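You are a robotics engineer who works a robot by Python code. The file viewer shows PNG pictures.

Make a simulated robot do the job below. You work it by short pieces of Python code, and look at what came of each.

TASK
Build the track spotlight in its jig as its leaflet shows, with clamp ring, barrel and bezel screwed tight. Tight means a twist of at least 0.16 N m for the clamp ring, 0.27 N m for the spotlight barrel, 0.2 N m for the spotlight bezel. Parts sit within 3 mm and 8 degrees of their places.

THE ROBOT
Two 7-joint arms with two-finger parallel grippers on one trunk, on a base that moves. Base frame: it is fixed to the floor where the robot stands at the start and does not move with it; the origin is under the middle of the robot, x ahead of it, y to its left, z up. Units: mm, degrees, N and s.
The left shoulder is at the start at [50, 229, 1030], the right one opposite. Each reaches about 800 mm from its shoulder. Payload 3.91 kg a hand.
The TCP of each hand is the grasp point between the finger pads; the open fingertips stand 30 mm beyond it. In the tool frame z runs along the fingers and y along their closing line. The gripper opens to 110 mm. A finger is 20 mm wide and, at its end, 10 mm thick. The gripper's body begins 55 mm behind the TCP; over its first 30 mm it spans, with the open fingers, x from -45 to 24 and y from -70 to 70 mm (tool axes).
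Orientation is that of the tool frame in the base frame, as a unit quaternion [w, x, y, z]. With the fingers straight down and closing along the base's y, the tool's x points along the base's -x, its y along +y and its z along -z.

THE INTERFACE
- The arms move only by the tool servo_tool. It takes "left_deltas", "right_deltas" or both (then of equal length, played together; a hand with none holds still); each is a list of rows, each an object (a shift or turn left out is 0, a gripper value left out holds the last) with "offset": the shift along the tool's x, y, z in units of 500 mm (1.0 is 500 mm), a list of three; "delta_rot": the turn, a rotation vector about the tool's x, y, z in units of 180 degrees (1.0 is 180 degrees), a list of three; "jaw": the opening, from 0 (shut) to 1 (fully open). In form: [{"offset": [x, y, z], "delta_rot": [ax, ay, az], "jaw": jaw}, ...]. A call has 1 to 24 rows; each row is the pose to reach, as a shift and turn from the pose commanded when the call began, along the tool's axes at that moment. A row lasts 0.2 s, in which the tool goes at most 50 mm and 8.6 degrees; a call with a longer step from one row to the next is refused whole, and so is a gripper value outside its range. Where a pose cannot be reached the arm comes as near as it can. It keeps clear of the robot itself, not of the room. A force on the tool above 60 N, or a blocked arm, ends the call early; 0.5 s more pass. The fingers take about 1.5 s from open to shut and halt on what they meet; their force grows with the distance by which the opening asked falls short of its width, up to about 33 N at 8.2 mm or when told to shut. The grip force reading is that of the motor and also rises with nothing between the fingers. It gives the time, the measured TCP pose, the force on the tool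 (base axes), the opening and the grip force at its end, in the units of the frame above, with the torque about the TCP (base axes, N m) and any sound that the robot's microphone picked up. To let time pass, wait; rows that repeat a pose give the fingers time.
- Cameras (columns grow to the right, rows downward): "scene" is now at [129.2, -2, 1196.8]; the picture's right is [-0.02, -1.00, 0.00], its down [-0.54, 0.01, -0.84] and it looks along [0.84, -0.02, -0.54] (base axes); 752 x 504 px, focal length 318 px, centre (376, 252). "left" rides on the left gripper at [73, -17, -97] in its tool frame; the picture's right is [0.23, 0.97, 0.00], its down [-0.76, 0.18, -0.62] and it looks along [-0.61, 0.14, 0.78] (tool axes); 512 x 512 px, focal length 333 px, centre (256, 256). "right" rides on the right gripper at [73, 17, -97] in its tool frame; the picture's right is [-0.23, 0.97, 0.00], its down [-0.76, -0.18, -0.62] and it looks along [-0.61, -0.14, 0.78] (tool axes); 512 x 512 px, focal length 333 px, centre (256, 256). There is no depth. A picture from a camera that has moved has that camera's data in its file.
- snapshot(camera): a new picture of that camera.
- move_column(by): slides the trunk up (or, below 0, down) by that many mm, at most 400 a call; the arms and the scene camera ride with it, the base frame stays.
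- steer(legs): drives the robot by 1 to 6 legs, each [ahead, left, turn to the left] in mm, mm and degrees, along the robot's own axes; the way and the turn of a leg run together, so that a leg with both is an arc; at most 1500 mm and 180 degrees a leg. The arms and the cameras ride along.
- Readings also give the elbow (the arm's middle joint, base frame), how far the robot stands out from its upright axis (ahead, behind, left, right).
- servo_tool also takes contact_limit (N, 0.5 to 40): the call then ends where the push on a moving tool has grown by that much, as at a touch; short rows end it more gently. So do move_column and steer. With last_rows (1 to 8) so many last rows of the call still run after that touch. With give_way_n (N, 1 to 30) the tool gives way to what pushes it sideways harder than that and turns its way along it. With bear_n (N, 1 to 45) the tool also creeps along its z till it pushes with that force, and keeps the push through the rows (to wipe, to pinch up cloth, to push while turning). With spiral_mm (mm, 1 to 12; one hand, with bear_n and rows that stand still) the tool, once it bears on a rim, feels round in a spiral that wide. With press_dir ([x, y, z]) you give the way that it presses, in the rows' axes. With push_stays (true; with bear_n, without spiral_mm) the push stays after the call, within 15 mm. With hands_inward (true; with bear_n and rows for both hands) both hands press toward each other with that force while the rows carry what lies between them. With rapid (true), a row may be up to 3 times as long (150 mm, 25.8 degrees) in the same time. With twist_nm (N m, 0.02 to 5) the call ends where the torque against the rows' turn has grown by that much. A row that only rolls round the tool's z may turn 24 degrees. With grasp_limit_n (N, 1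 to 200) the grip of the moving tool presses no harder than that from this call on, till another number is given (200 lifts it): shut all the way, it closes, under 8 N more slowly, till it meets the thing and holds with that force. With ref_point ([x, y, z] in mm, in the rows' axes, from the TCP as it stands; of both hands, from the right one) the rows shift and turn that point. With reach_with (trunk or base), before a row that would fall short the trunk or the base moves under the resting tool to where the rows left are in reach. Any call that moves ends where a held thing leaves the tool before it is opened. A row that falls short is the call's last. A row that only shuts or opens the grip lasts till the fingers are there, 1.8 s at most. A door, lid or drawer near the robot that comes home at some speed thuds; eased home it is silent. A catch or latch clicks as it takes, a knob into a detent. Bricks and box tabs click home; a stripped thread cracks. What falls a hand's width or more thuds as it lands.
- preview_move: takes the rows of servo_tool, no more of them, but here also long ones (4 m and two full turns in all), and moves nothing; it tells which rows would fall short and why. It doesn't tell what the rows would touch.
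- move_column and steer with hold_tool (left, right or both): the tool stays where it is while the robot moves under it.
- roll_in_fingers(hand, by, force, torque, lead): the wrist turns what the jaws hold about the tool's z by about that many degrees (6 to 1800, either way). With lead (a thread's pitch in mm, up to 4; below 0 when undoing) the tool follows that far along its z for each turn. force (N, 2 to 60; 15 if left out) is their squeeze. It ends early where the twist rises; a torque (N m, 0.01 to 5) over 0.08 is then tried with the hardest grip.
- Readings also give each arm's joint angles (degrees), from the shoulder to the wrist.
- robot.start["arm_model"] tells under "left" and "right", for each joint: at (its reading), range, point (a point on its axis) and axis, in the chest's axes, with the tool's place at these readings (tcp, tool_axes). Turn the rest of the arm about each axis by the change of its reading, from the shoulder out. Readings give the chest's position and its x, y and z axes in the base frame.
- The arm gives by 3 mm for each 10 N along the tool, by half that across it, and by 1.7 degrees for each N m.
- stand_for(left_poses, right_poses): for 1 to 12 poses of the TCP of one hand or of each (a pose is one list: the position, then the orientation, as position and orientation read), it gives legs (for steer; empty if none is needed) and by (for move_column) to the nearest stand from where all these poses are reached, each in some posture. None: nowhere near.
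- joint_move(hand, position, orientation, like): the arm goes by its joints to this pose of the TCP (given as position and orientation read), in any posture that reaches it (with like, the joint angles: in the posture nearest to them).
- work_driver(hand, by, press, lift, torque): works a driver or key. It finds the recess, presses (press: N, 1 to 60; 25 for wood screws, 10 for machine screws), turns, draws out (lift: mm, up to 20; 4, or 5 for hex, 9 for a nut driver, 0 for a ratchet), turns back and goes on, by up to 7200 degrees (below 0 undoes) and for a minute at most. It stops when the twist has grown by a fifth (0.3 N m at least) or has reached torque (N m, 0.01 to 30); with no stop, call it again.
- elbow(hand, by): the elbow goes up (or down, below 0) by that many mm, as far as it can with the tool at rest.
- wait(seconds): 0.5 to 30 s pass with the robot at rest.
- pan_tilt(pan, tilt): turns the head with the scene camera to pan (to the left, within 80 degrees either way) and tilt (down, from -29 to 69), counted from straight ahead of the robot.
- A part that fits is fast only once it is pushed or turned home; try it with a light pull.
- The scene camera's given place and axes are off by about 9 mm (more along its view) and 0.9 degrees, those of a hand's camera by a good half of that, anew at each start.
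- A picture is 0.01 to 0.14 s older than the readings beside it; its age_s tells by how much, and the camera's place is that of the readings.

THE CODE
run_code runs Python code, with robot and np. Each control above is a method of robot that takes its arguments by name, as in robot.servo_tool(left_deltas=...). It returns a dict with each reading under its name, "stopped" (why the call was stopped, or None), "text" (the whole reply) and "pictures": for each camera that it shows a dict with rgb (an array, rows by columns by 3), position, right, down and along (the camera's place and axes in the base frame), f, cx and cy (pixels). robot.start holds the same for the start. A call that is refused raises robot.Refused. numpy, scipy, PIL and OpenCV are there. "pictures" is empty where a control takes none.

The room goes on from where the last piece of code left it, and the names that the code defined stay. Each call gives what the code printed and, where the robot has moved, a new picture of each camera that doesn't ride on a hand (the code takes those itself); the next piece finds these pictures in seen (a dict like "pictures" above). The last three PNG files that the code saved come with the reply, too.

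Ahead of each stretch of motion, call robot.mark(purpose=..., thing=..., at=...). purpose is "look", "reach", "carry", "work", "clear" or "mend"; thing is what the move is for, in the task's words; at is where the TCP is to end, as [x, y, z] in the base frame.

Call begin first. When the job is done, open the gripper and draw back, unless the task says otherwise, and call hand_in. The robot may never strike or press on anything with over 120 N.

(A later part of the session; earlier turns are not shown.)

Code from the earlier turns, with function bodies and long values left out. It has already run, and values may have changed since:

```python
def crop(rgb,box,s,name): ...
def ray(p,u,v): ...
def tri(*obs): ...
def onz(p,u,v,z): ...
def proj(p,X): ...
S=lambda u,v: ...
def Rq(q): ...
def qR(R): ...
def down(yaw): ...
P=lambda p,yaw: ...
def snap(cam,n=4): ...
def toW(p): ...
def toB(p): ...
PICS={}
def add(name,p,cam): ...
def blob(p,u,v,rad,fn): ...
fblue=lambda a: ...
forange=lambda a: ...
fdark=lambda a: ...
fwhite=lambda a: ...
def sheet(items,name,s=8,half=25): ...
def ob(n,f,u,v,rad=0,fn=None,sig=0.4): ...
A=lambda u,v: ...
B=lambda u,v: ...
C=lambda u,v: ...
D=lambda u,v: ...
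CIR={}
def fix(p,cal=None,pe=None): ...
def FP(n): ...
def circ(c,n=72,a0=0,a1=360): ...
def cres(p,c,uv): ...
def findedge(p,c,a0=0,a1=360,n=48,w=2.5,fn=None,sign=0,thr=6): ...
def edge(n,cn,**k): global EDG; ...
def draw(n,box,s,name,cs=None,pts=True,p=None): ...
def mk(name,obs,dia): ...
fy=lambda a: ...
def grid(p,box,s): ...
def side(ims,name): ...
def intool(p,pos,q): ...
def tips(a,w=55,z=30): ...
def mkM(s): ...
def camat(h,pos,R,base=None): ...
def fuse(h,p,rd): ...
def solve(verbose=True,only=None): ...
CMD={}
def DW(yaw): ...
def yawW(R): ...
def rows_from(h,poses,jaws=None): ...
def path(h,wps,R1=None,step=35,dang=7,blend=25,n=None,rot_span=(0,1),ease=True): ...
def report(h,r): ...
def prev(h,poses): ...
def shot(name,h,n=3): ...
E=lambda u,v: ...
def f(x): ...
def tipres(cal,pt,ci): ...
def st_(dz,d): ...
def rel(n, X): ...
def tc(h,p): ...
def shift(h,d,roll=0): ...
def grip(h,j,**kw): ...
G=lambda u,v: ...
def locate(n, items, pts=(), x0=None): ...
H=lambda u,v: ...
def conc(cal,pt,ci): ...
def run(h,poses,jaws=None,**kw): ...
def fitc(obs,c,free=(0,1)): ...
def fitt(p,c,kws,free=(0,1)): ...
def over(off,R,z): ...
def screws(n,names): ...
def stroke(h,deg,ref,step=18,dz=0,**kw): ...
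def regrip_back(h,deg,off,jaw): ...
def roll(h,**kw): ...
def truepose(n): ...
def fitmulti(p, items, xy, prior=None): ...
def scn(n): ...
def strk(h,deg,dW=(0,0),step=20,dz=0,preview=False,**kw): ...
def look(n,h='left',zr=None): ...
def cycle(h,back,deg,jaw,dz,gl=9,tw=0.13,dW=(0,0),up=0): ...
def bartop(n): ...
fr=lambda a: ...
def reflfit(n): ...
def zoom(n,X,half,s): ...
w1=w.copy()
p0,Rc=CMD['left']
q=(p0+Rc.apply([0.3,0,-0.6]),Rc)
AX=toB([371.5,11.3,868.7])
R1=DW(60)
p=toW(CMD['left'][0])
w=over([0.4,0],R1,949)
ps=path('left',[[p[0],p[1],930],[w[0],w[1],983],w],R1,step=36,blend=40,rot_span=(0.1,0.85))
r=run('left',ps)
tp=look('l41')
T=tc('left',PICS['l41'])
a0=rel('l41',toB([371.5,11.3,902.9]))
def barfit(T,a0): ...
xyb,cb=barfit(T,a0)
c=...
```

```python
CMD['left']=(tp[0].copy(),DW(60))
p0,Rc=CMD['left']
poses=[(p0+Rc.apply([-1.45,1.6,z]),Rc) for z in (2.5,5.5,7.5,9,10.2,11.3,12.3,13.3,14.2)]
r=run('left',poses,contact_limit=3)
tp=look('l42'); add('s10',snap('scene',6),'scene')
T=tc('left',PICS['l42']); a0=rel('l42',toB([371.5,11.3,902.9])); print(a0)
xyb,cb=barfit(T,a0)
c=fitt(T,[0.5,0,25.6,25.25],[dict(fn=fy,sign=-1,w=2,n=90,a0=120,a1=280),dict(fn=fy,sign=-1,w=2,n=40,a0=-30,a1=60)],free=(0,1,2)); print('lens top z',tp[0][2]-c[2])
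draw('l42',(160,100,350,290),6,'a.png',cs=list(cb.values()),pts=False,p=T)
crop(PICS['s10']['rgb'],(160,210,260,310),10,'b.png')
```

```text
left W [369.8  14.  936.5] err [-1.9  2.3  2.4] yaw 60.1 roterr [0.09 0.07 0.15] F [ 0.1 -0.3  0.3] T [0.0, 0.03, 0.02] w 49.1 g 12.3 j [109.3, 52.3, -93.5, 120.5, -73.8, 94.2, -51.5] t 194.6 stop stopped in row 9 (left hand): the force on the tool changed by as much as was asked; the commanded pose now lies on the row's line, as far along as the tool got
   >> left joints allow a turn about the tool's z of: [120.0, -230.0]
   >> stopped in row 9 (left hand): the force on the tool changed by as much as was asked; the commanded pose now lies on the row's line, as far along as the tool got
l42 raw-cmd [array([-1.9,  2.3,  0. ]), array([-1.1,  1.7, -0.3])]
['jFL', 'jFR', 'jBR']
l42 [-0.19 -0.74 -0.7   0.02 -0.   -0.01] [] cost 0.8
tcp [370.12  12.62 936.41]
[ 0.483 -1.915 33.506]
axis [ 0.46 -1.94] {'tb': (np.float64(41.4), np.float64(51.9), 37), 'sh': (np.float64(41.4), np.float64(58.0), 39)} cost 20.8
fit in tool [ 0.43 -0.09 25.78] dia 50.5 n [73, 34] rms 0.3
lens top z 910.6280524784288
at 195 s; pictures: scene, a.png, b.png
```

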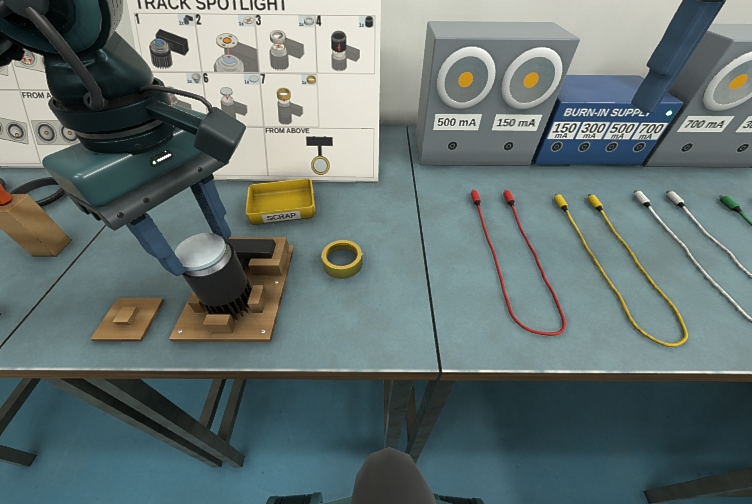

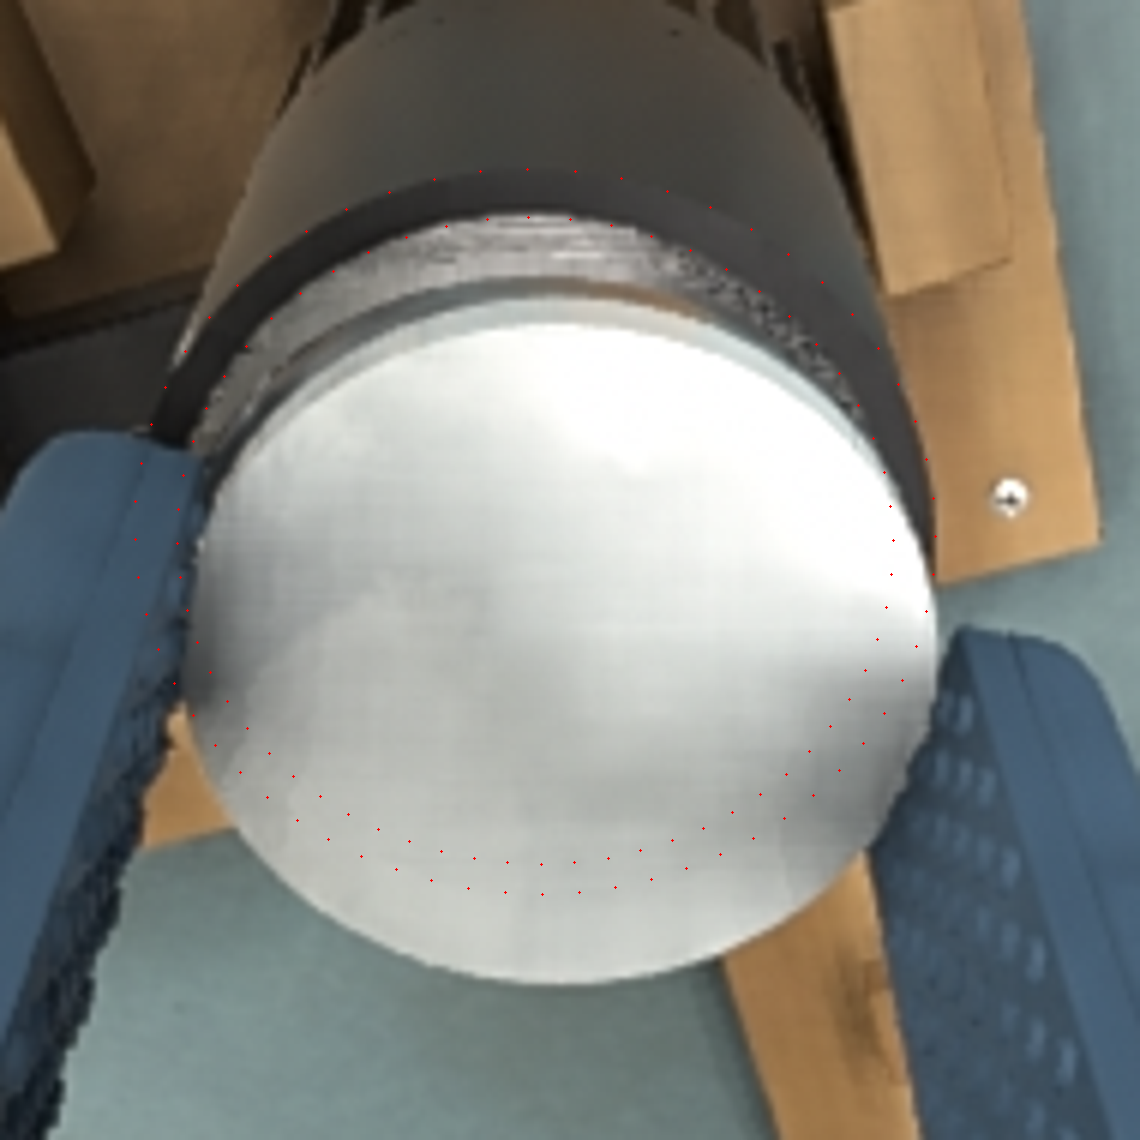

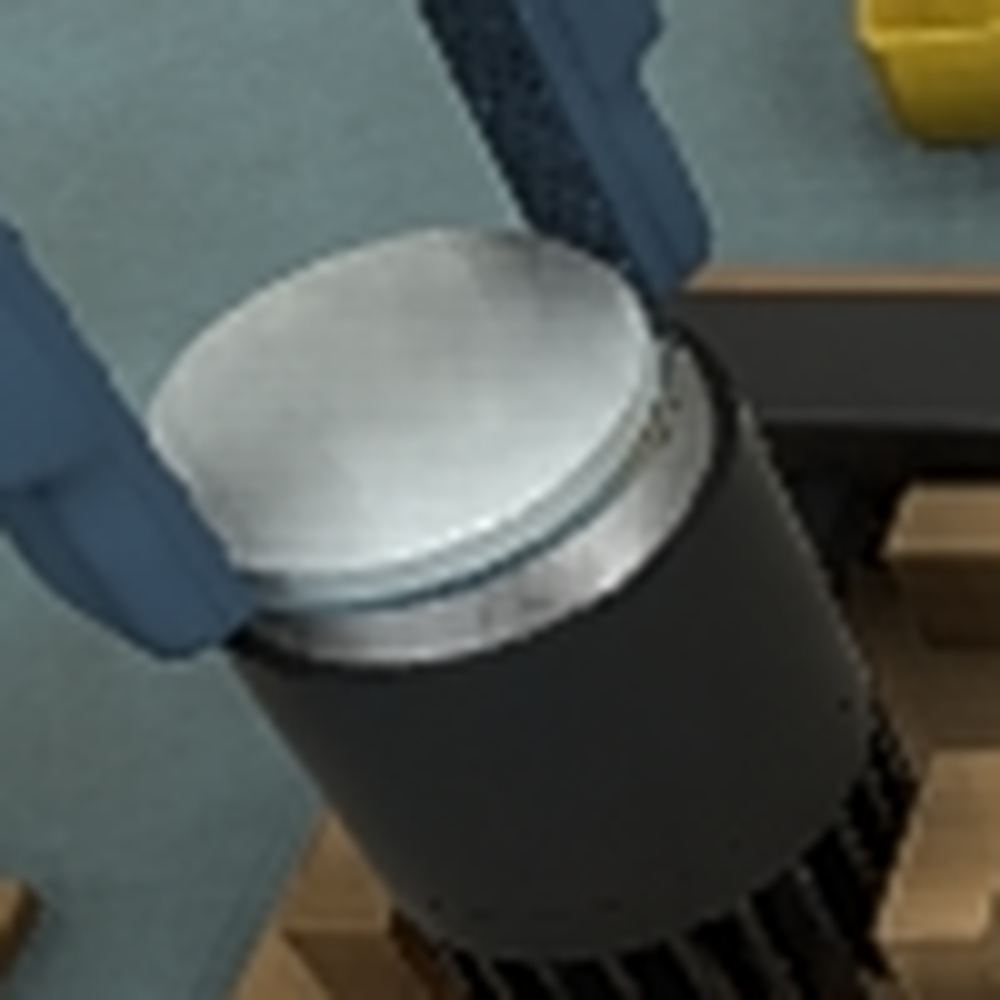

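```python
CMD['left']=(tp[0].copy(),DW(60))
p0,Rc=CMD['left']; q=(p0+Rc.apply([0.0,-1.7,-0.2]),Rc)
r=run('left',[q])
tp=look('l43')
T=tc('left',PICS['l43']); a0=rel('l43',toB([371.5,11.3,902.9])); print(a0)
xyb,cb=barfit(T,a0)
c=fitt(T,[0.5,0,25.6,25.25],[dict(fn=fy,sign=-1,w=2,n=90,a0=120,a1=280),dict(fn=fy,sign=-1,w=2,n=40,a0=-30,a1=60)],free=(0,1,2)); print('lens top z',tp[0][2]-c[2])
draw('l43',(160,100,350,290),6,'a.png',cs=list(cb.values()),pts=False,p=T)
```

```text
left W [371.7  12.4 937.3] err [0.1 0.7 0.7] yaw 60.1 roterr [0.09 0.07 0.15] F [-0.2 -0.3  0. ] T [-0.03, 0.02, -0.01] w 49.1 g 11.8 j [109.2, 52.0, -93.5, 120.2, -73.9, 94.2, -51.5] t 195.1 stop None
   >> left joints allow a turn about the tool's z of: [120.0, -230.0]
l43 raw-cmd [array([0.1, 0.7, 0.7]), array([-0.7,  0.9,  0.9])]
['jFL', 'jFR', 'jBR']
l43 [-0.46 -0.89 -0.21  0.02 -0.01  0.  ] [] cost 0.3
tcp [371.52  11.59 937.01]
[ 0.304 -0.195 34.105]
axis [ 0.2  -0.13] {'tb': (np.float64(41.9), np.float64(52.0), 40), 'sh': (np.float64(42.0), np.float64(58.0), 40)} cost 14.0
fit in tool [ 0.44 -0.15 25.73] dia 50.5 n [77, 34] rms 0.31
lens top z 911.2753305511009
at 195 s; pictures: scene, a.png
```

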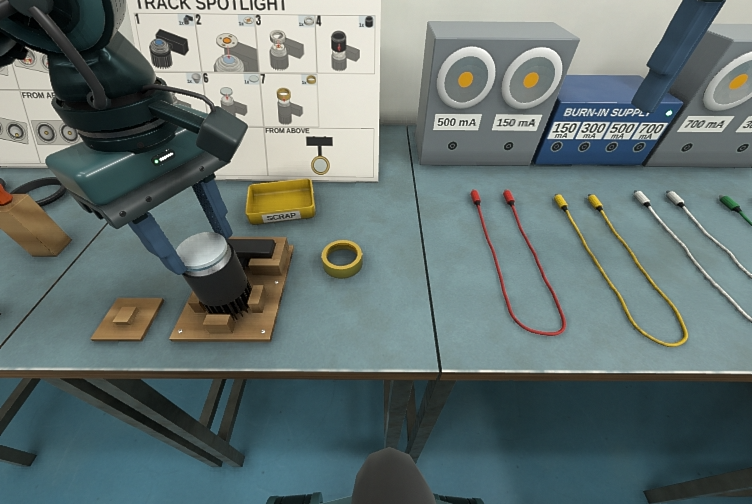

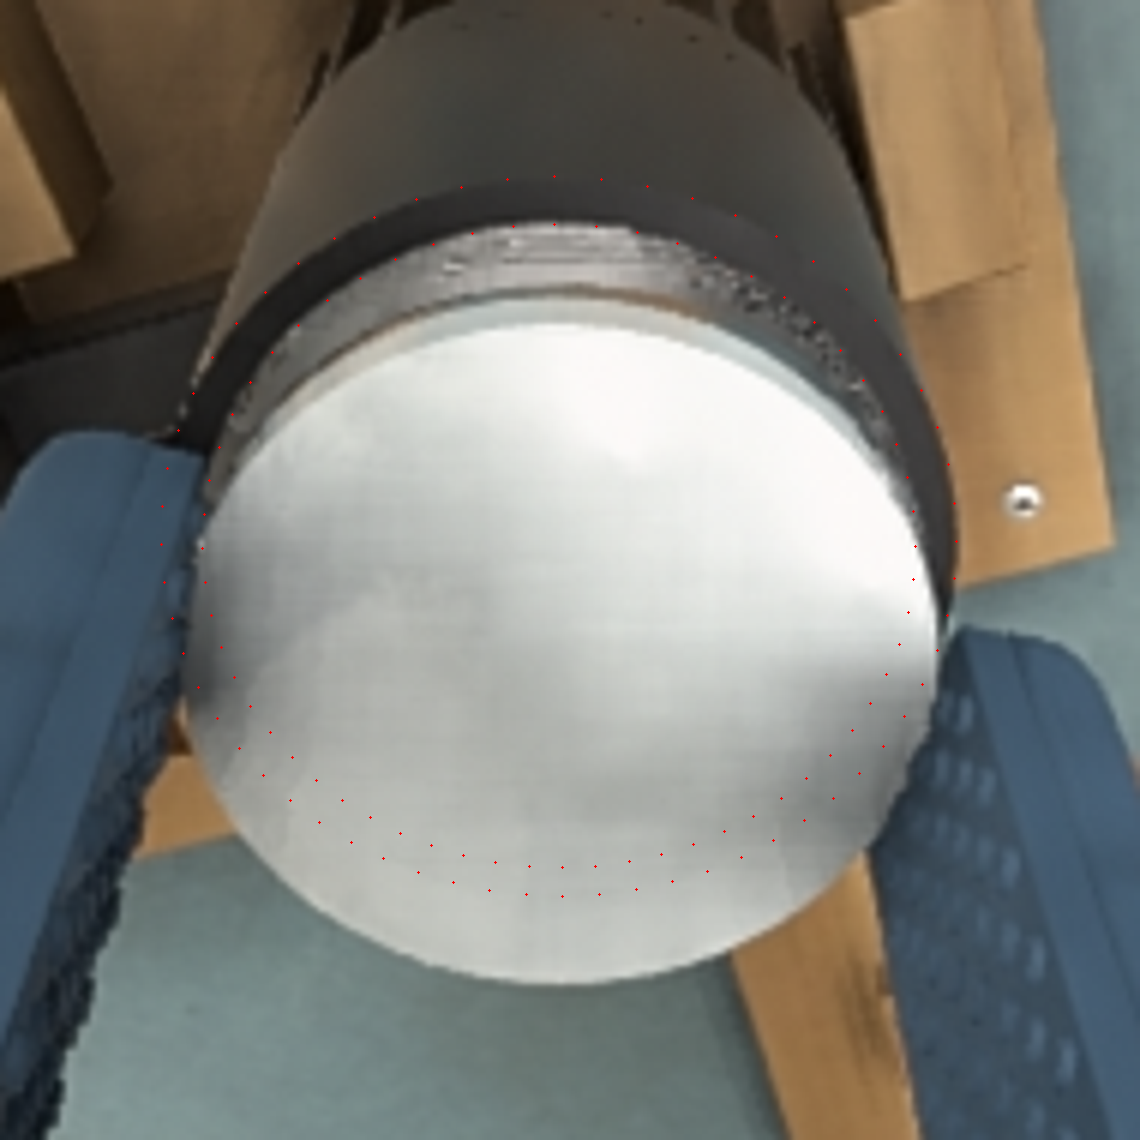

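```python
CMD['left']=(tp[0].copy(),DW(60))
robot.mark(purpose='clear',thing='lens',at=toB([371.5,11.6,965]).round(1).tolist())
r=grip('left',0.55)
tp=look('l44')
T=tc('left',PICS['l44']); a0=rel('l44',toB([371.5,11.3,902.9]))
xyb,cb=barfit(T,a0)
c=fitt(T,[0.5,0,26,25.25],[dict(fn=fy,sign=-1,w=2,n=90,a0=100,a1=290),dict(fn=fy,sign=-1,w=2,n=40,a0=-30,a1=60)],free=(0,1,2)); print('lens top z',tp[0][2]-c[2])
draw('l44',(160,100,350,290),5,'a.png',cs=list(cb.values()),pts=False,p=T)
assert np.linalg.norm(c[:2]-xyb)<1.0
robot.mark(purpose='reach',thing='spotlight bezel',at=toB([449,-126.3,835]).round(1).tolist())
w0=toW(tp[0])
ps=path('left',[[w0[0],w0[1],975],[449,-126.3,945],[449,-126.3,870]],DW(105),step=34,blend=24,rot_span=(0.08,0.95))
print(len(ps),[toW(p).round(0).tolist() for p,_ in ps]); prev('left',ps)
```

```text
left W [371.7  12.4 937.3] err [0.1 0.8 0.3] yaw 60.1 roterr [0.09 0.07 0.15] F [-0.4 -0.6  0.3] T [0.0, 0.0, -0.02] w 60.4 g 0.1 j [109.2, 52.0, -93.5, 120.1, -73.9, 94.2, -51.5] t 195.7 stop None
   >> left joints allow a turn about the tool's z of: [120.0, -230.0]
l44 raw-cmd [array([0.1, 0.8, 0.3]), array([-0.6,  1.2,  0.5])]
['jFL', 'jFR', 'jBR']
l44 [-0.48 -1.12  0.07  0.02 -0.01 -0.01] [] cost 0.8
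tcp [371.51  11.62 936.63]
axis [ 0.29 -0.13] {'tb': (np.float64(41.5), np.float64(52.0), 40), 'sh': (np.float64(41.6), np.float64(58.0), 40)} cost 13.0
fit in tool [ 0.45 -0.11 25.6 ] dia 50.5 n [83, 36] rms 0.17
lens top z 911.0383724484032
10 [[372.0, 12.0, 953.0], [377.0, 2.0, 971.0], [390.0, -21.0, 968.0], [404.0, -47.0, 962.0], [420.0, -74.0, 956.0], [435.0, -102.0, 950.0], [447.0, -124.0, 936.0], [449.0, -126.0, 909.0], [449.0, -126.0, 886.0], [449.0, -126.0, 870.0]]
every row is in reach
at 196 s; pictures: scene, a.png
```

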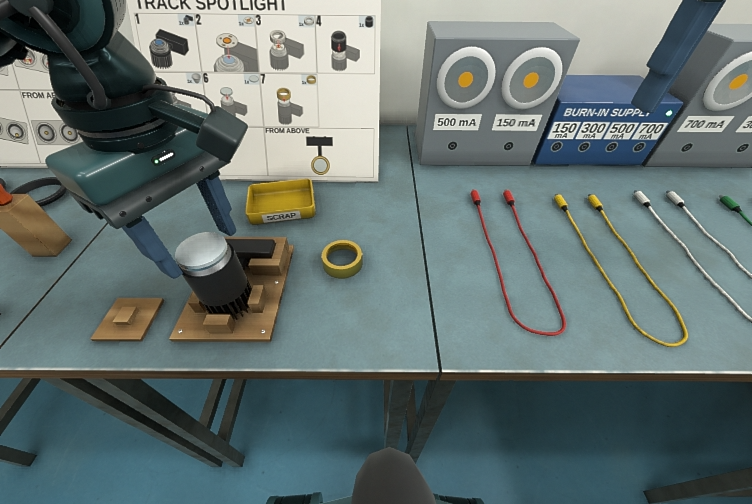

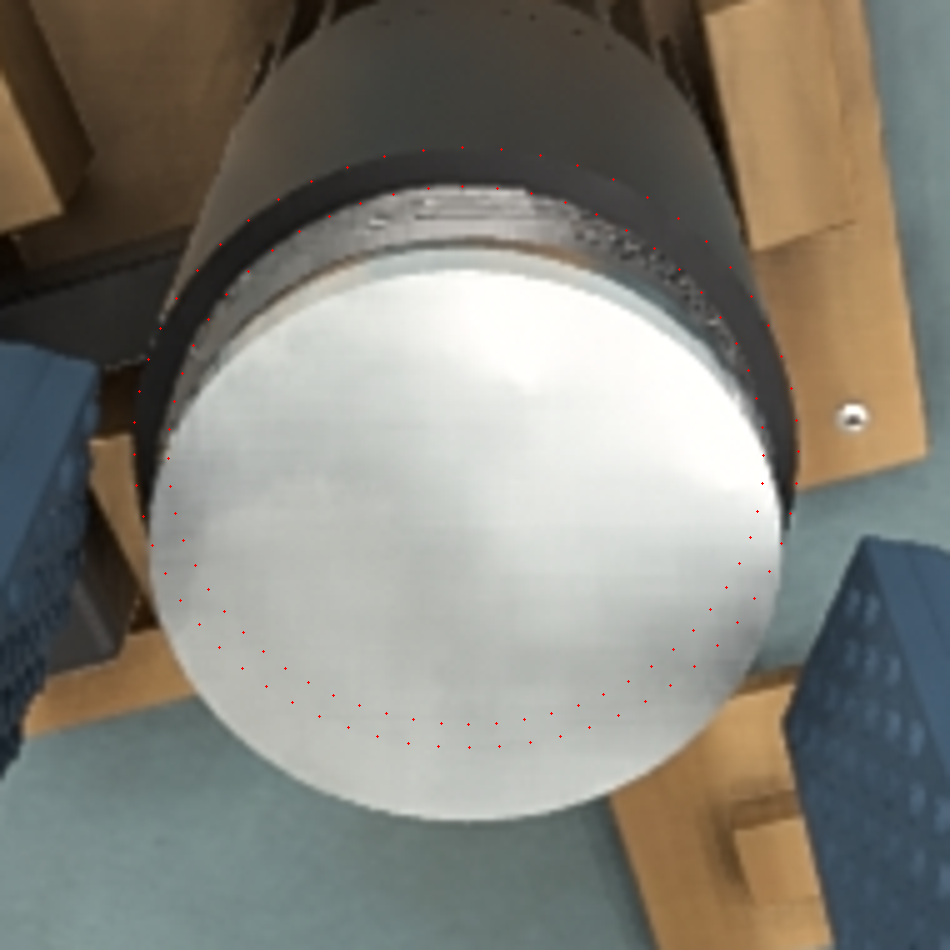

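```python
r=run('left',ps,[0.55,0.57]+list(np.linspace(0.6,0.68,len(ps)-2))); print(toW(r['left_elbow']))
shot('l45','left'); T=tc('left',PICS['l45']); b0=rel('l45',CIR['bezO'][:3]); zt=PICS['l45']['tool'][0][2]-800; print(b0,zt)
fyb=lambda a:a[...,0]-a[...,2]
xy,cc=fitmulti(T,dict(bot=(zt,28.9,[dict(a0=-30,a1=60,fn=fyb,sign=-1,w=4,thr=3)],0.7,0.1),
  tout=(b0[2],28.9,[dict(a0=0,a1=360,fn=fy,sign=-1,w=4,n=90)],1.5,0.15),
  tin=(b0[2],22.5,[dict(a0=0,a1=360,fn=fy,sign=1,w=4,n=90)],1.5,0.5)),b0[:2])
draw('l45',(160,90,350,280),6,'a.png',cs=list(cc.values()),pts=False,p=T)
```

```text
left W [ 449.  -125.5  869.9] err [-0.   0.8 -0.1] yaw 105.0 roterr [-0.16 -0.3   0.02] F [-1.  -0.6 -0.4] T [0.0, 0.0, 0.01] w 74.4 g 0.0 j [102.5, 22.6, -100.9, 96.3, -79.4, 82.7, -3.1] t 198.5 stop None
   >> left joints allow a turn about the tool's z of: [170.0, -180.0]
[ 334.313  152.777 1095.2  ]
l45 raw-cmd [array([-0. ,  0.8, -0.1]), array([-0.5,  0.2, -0.3])]
[ 0.438 -0.041 50.319] 69.81349074294474
axis [-0.09 -1.03] {'bot': (np.float64(70.1), np.float64(57.9), 48), 'tout': (np.float64(49.4), np.float64(57.1), 81), 'tin': (np.float64(49.3), np.float64(45.5), 90)} cost 47.7
at 199 s; pictures: scene, a.png
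```

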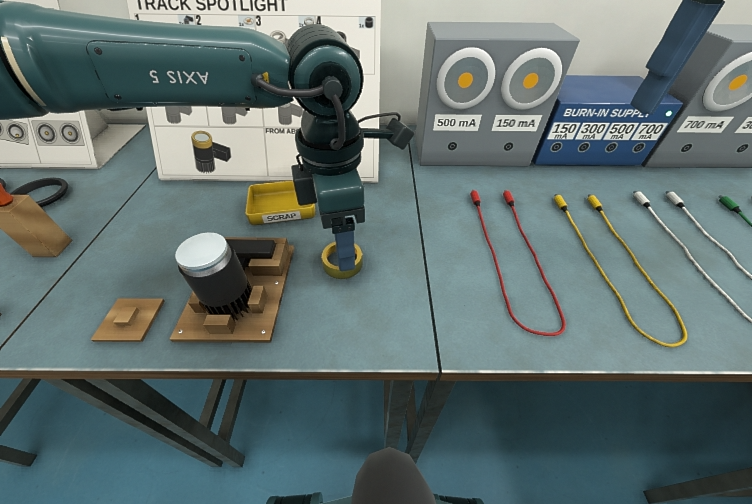

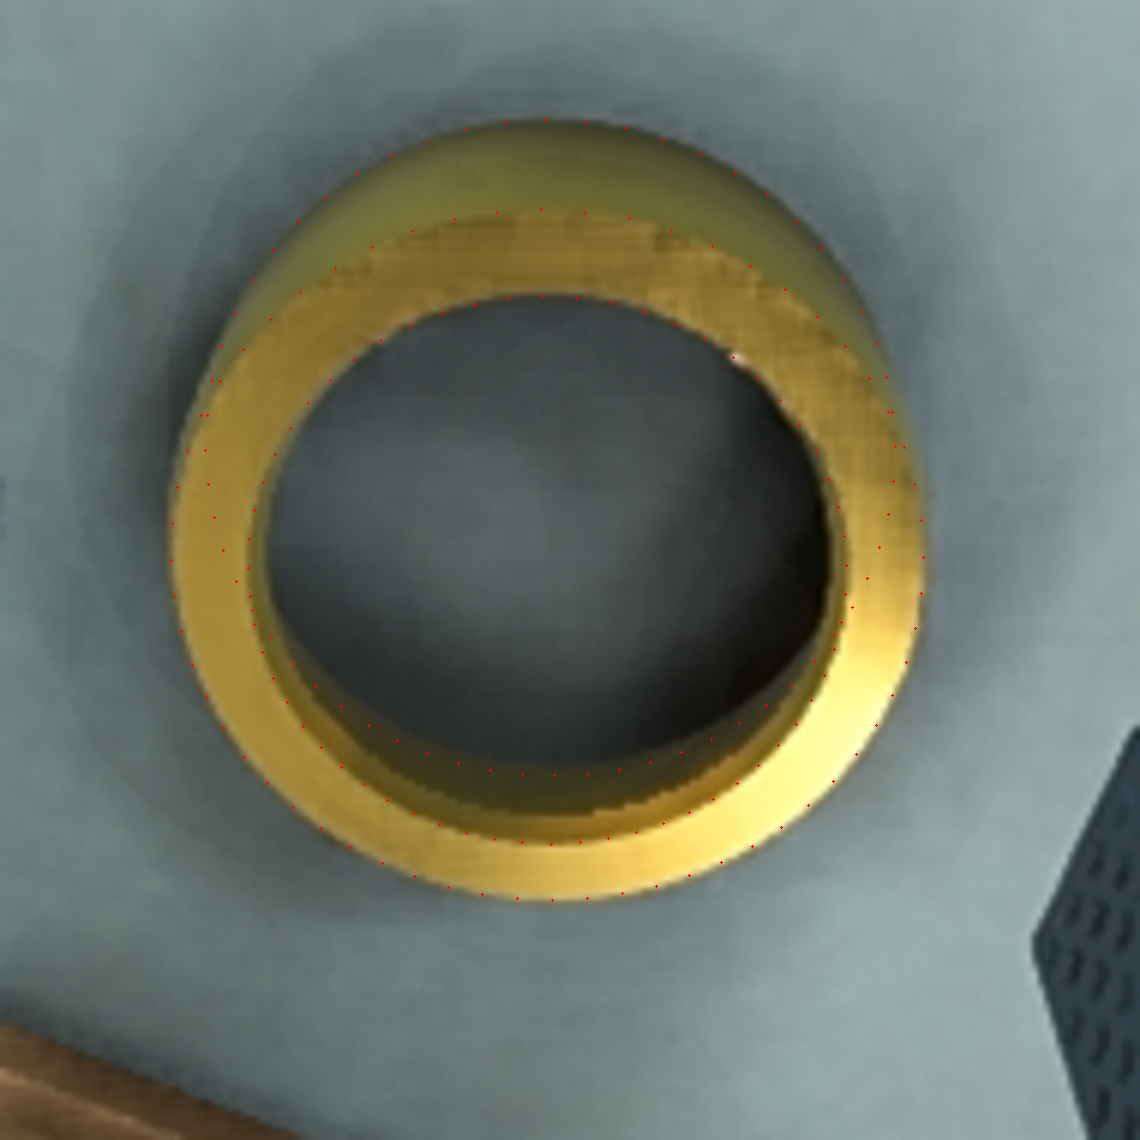

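```python
w,R1=shift('left',[-0.4,-1.0,34.8])
ps=path('left',[w],step=13)
r=run('left',ps,list(np.linspace(0.66,0.61,len(ps))))
r=grip('left',0.0,grasp_limit_n=20)
shot('l46','left'); T=tc('left',PICS['l46'])
def bezfit(T,z=15.3):
    return fitmulti(T,dict(bot=(z+19.7,29.0,[dict(a0=-20,a1=50,fn=fyb,sign=-1,w=3,thr=3)],1.0,0.05),
      tout=(z,28.85,[dict(a0=140,a1=255,fn=fyb,sign=-1,w=3,n=50),dict(a0=-20,a1=50,fn=fr,sign=-1,w=2,n=30,thr=1.5)],1.0,0.1),
      tin=(z,22.9,[dict(a0=-40,a1=70,fn=fyb,sign=1,w=3,n=50)],1.0,0.5)),[0,0])
xy,cc=bezfit(T)
draw('l46',(150,110,370,330),5,'a.png',cs=list(cc.values()),pts=False,p=T)
```

```text
left W [ 449.8 -124.9  835.6] err [-0.1  0.7  0.4] yaw 105.0 roterr [-0.11 -0.2   0.02] F [-0.3  0.3  0.1] T [0.0, 0.0, 0.02] w 66.7 g 0.1 j [100.0, 22.2, -103.9, 96.1, -81.9, 79.0, -3.0] t 199.6 stop None
   >> left joints allow a turn about the tool's z of: [170.0, -180.0]
left W [ 449.7 -125.   835.8] err [-0.1  0.7  0.6] yaw 105.0 roterr [-0.16 -0.3   0.02] F [-0.1  0.1 -0.1] T [0.02, 0.01, -0.01] w 57.9 g 18.7 j [100.0, 22.2, -103.9, 96.1, -82.0, 79.0, -3.0] t 200.4 stop None
   >> left joints allow a turn about the tool's z of: [170.0, -180.0]
l46 raw-cmd [array([-0.1,  0.7,  0.6]), array([0.4, 1.3, 0. ])]
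axis [ 0.75 -0.21] {'bot': (np.float64(36.0), np.float64(58.0), 48), 'tout': (np.float64(15.7), np.float64(56.8), 80), 'tin': (np.float64(16.9), np.float64(44.8), 50)} cost 13.1
at 200 s; pictures: scene, a.png
```

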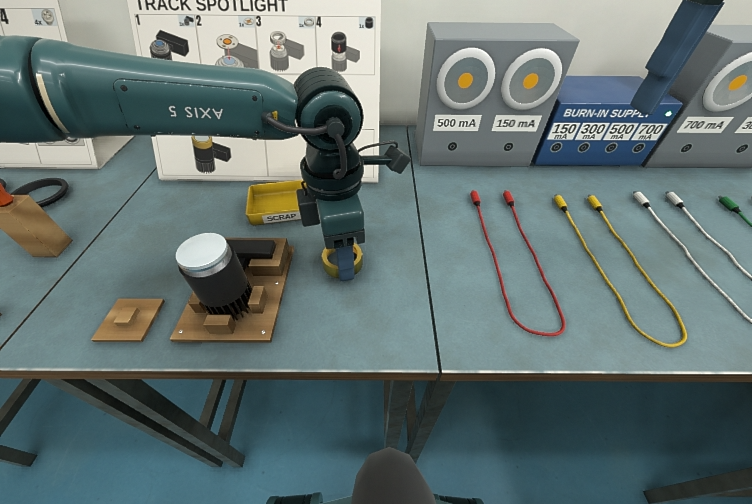

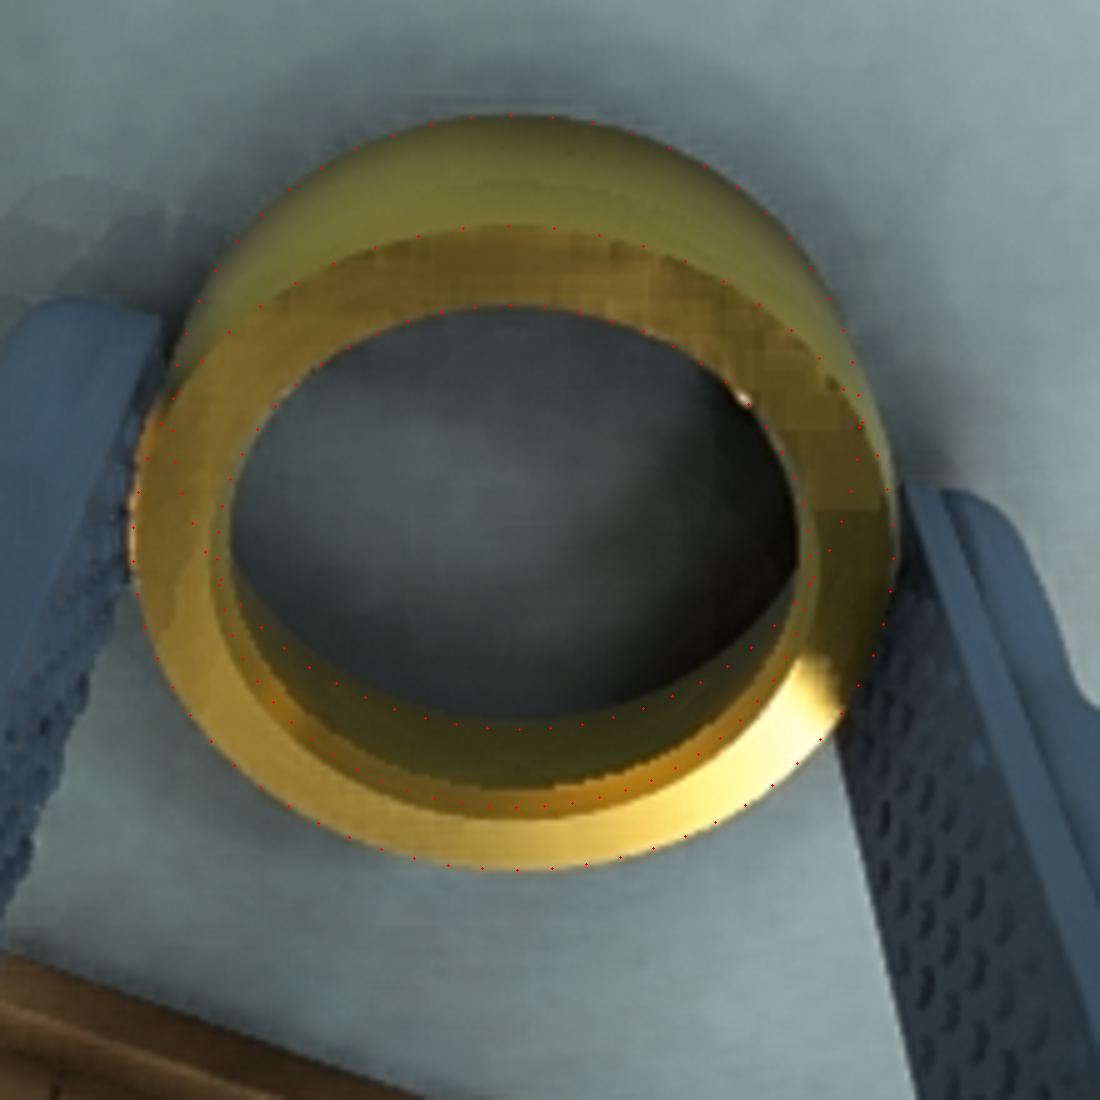

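```python
robot.mark(purpose='carry',thing='spotlight bezel',at=[round(AX[0],1),round(AX[1],1),933.5])
R1=DW(170); w=over([0.45,-0.15],R1,953)+[0.3,0,0]
p=toW(CMD['left'][0])
ps=path('left',[[p[0],p[1],962],[w[0],w[1],978],w],R1,step=32,blend=36,rot_span=(0.08,0.92))
print(len(ps),[toW(p).round(0).tolist() for p,_ in ps]); prev('left',ps)
r=run('left',ps)
tp=look('l47')
T=tc('left',PICS['l47']); a0=rel('l47',toB([371.5,11.3,902.9])); print(a0)
xyb,cb=barfit(T,a0)
xy,cc=bezfit(T,16)
draw('l47',(140,80,380,320),5,'a.png',cs=list(cb.values())+[cc['tout']],pts=False,p=T)
```

```text
15 [[450.0, -126.0, 847.0], [450.0, -126.0, 862.0], [450.0, -126.0, 879.0], [450.0, -126.0, 899.0], [450.0, -126.0, 921.0], [448.0, -123.0, 944.0], [441.0, -109.0, 961.0], [429.0, -89.0, 966.0], [417.0, -68.0, 969.0], [406.0, -48.0, 971.0], [395.0, -30.0, 973.0], [385.0, -12.0, 975.0], [376.0, 3.0, 974.0], [371.0, 11.0, 965.0], [371.0, 11.0, 953.0]]
every row is in reach
left W [372.2  14.3 953.9] err [0.9 3.1 0.9] yaw 170.3 roterr [-0.1  -0.12  0.25] F [-0.7 -1.2 -0.6] T [0.0, 0.04, -0.04] w 57.8 g 18.8 j [120.0, 50.9, -103.3, 119.0, -68.8, 90.2, 56.1] t 203.8 stop None
   >> left joints allow a turn about the tool's z of: [230.0, -120.0]
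l47 raw-cmd [array([0.9, 3.1, 0.9]), array([1.5, 1. , 1. ])]
['jBL', 'jBR']
l47 [ 0.22  0.28 -0.07 -0.    0.01 -0.01] [] cost 0.1
tcp [372.34  13.04 954.2 ]
[-0.587  1.849 51.298]
axis [-0.53  1.39] {'tb': (np.float64(58.9), np.float64(52.0), 39), 'sh': (np.float64(59.0), np.float64(58.1), 40)} cost 17.9
axis [ 0.76 -0.15] {'bot': (np.float64(36.4), np.float64(58.0), 48), 'tout': (np.float64(15.3), np.float64(57.3), 67), 'tin': (np.float64(17.2), np.float64(44.6), 50)} cost 13.4
at 204 s; pictures: scene, a.png
```

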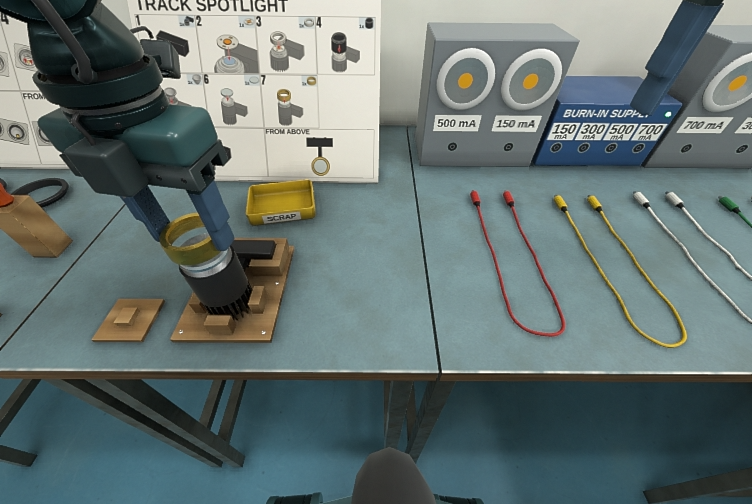

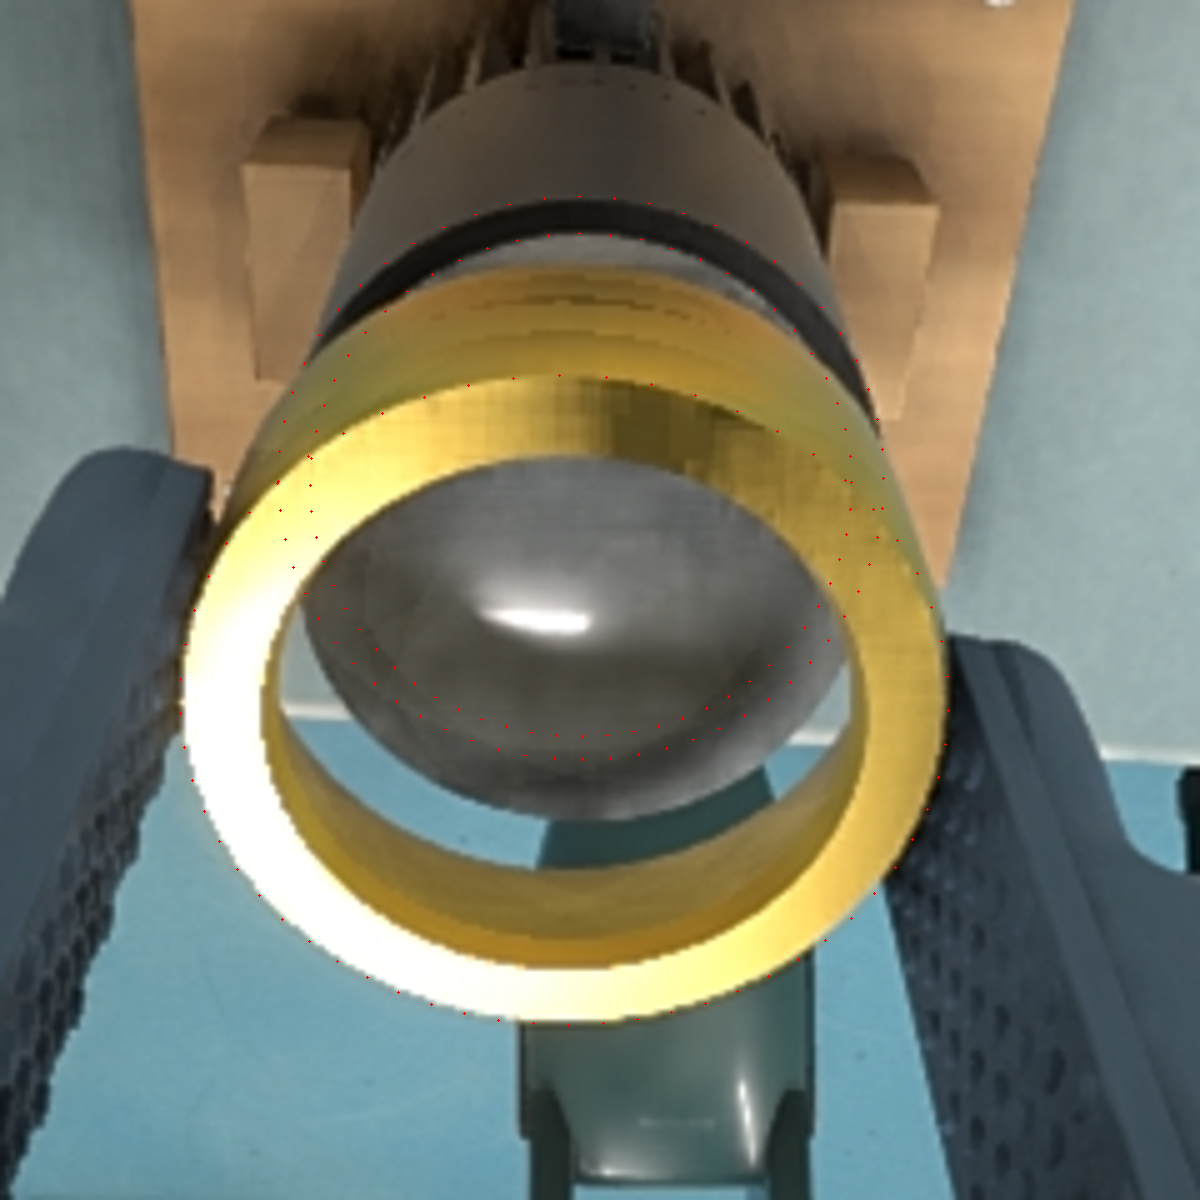

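```python
CMD['left']=(tp[0].copy(),DW(170))
p0,Rc=CMD['left']
poses=[(p0+Rc.apply([-1.1,1.5,z]),Rc) for z in (2,5,8)]
r=run('left',poses,contact_limit=3)
tp=look('l48')
T=tc('left',PICS['l48']); a0=rel('l48',toB([371.5,11.3,902.9])); print(a0)
xyb,cb=fitmulti(T,dict(tb=(a0[2]+7.8,26.0,[dict(a0=-5,a1=35,fn=fy,sign=-1,w=2,n=20,thr=3)],0.3,0.1),
      sh=(a0[2]+7.8,29,[dict(a0=-25,a1=55,fn=fy,sign=1,w=3,n=40,thr=2)],0.3,0.05),
      lens=(a0[2]-8.0,25.25,[dict(a0=150,a1=235,w=3,n=40,thr=3)],0.5,0.1)),a0[:2])
draw('l48',(140,80,380,320),5,'a.png',cs=list(cb.values()),pts=False,p=T)
```

```text
left W [370.8  11.  944.6] err [-0.2 -0.7 -1.6] yaw 170.3 roterr [ 0.01 -0.11  0.25] F [ 0.6  0.5 -0.9] T [0.0, 0.0, 0.01] w 57.8 g 18.6 j [119.1, 50.9, -103.7, 120.0, -69.9, 89.1, 56.9] t 204.8 stop None
   >> left joints allow a turn about the tool's z of: [230.0, -120.0]
l48 raw-cmd [array([-0.2, -0.7, -1.6]), array([ 0.1, -0.6, -0.9])]
['jBL', 'jBR']
l48 [ 0.29  0.31  0.37 -0.01 -0.    0.01] [] cost 0.1
tcp [370.48  10.8  944.88]
[ 0.833 -0.655 41.977]
axis [ 0.71 -1.02] {'tb': (np.float64(49.9), np.float64(52.1), 20), 'sh': (np.float64(49.7), np.float64(58.0), 40), 'lens': (np.float64(33.8), np.float64(50.6), 40)} cost 11.0
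at 205 s; pictures: scene, a.png
```

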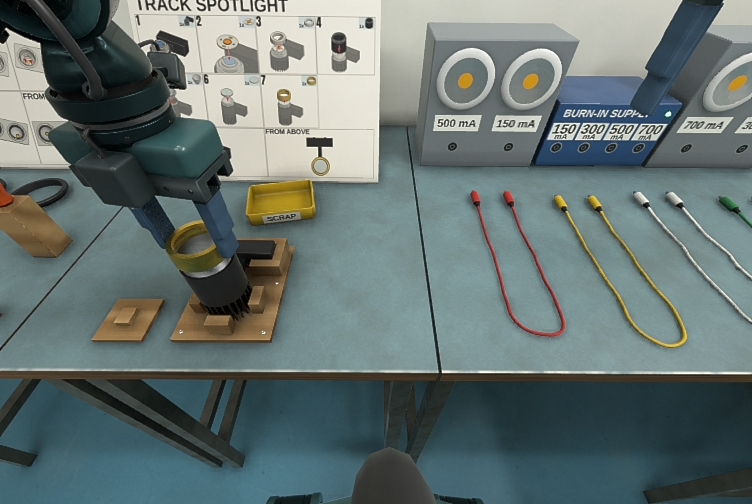

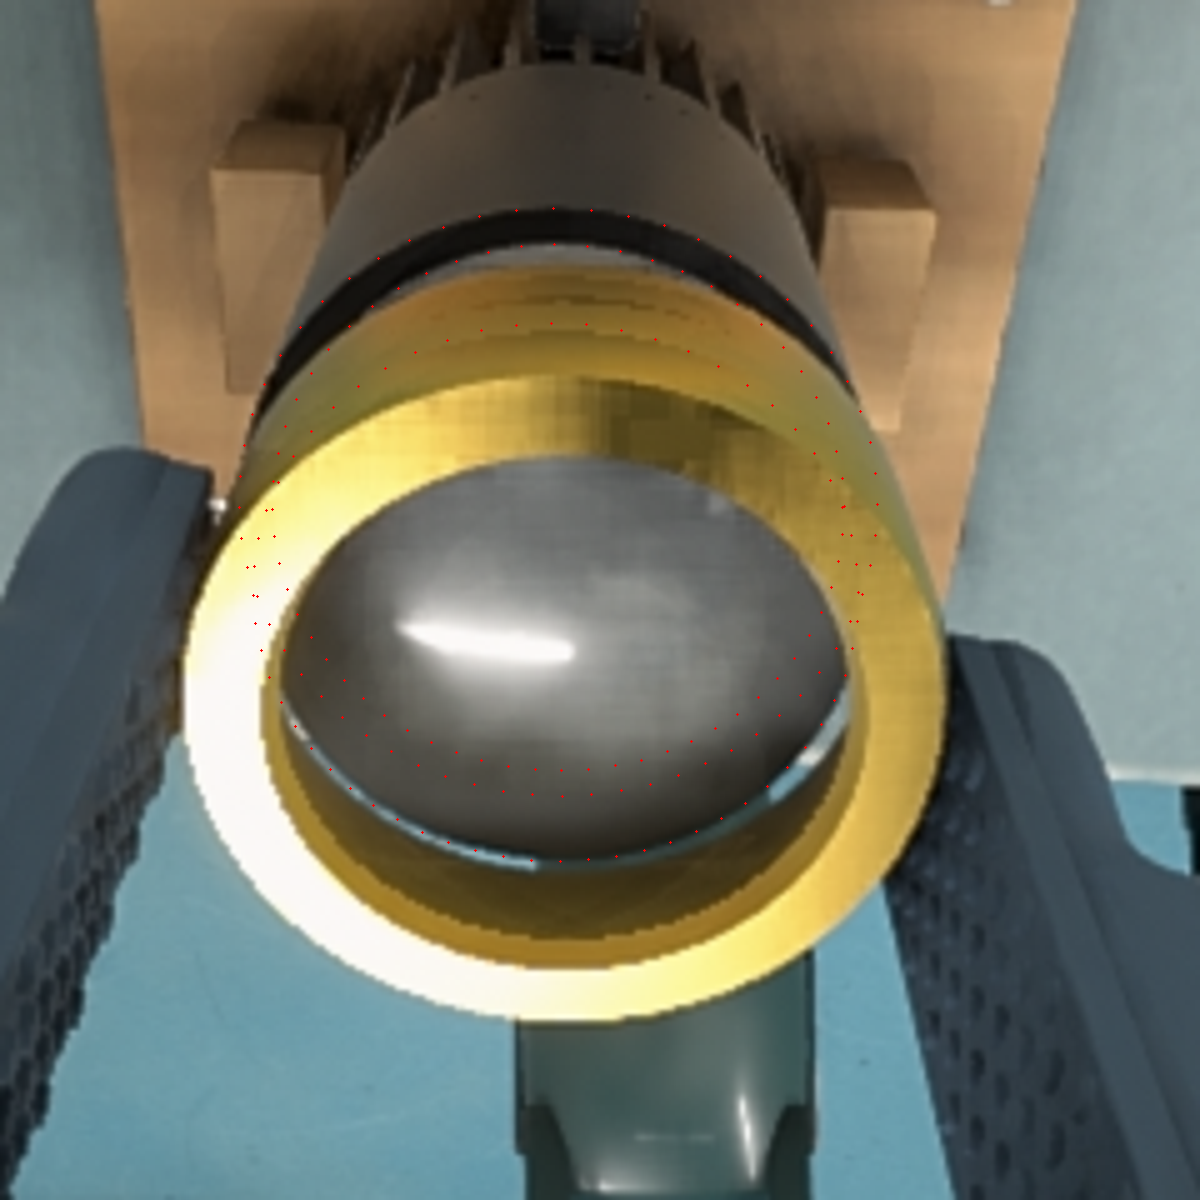

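```python
CMD['left']=(tp[0].copy(),DW(170))
p0,Rc=CMD['left']
poses=[(p0+Rc.apply([0.1,-0.7,z]),Rc) for z in (2,4.5,6.5,8,9.3,10.5,11.7,12.9,14,15)]
r=run('left',poses,contact_limit=4)
tp=look('l49')
T=tc('left',PICS['l49']); a0=rel('l49',toB([371.3,11.6,902.9])); print(a0)
draw('l49',(140,80,380,320),5,'a.png',cs=[np.r_[a0[:2],a0[2]+7.8,29]],pts=False,p=T)
```

```text
left W [369.7  11.1 934.5] err [-1.  -0.4  4.6] yaw 170.3 roterr [ 0.12 -0.1   0.25] F [-0.5 -0.2  0.4] T [0.04, -0.02, 0.0] w 57.8 g 17.9 j [118.0, 51.1, -104.3, 120.7, -71.3, 88.2, 57.2] t 207.2 stop stopped in row 9 (left hand): the force on the tool changed by as much as was asked; the commanded pose now lies on the row's line, as far along as the tool got
   >> left joints allow a turn about the tool's z of: [230.0, -130.0]
   >> stopped in row 9 (left hand): the force on the tool changed by as much as was asked; the commanded pose now lies on the row's line, as far along as the tool got
l49 raw-cmd [array([-1. , -0.4,  0. ]), array([ 0.4,  0.1, -0.3])]
['jBL', 'jBR']
l49 [ 0.29  0.44 -0.77 -0.    0.    0.  ] [] cost 0.2
tcp [370.55  11.01 935.21]
[ 0.594 -0.615 32.314]
at 207 s; pictures: scene, a.png
```

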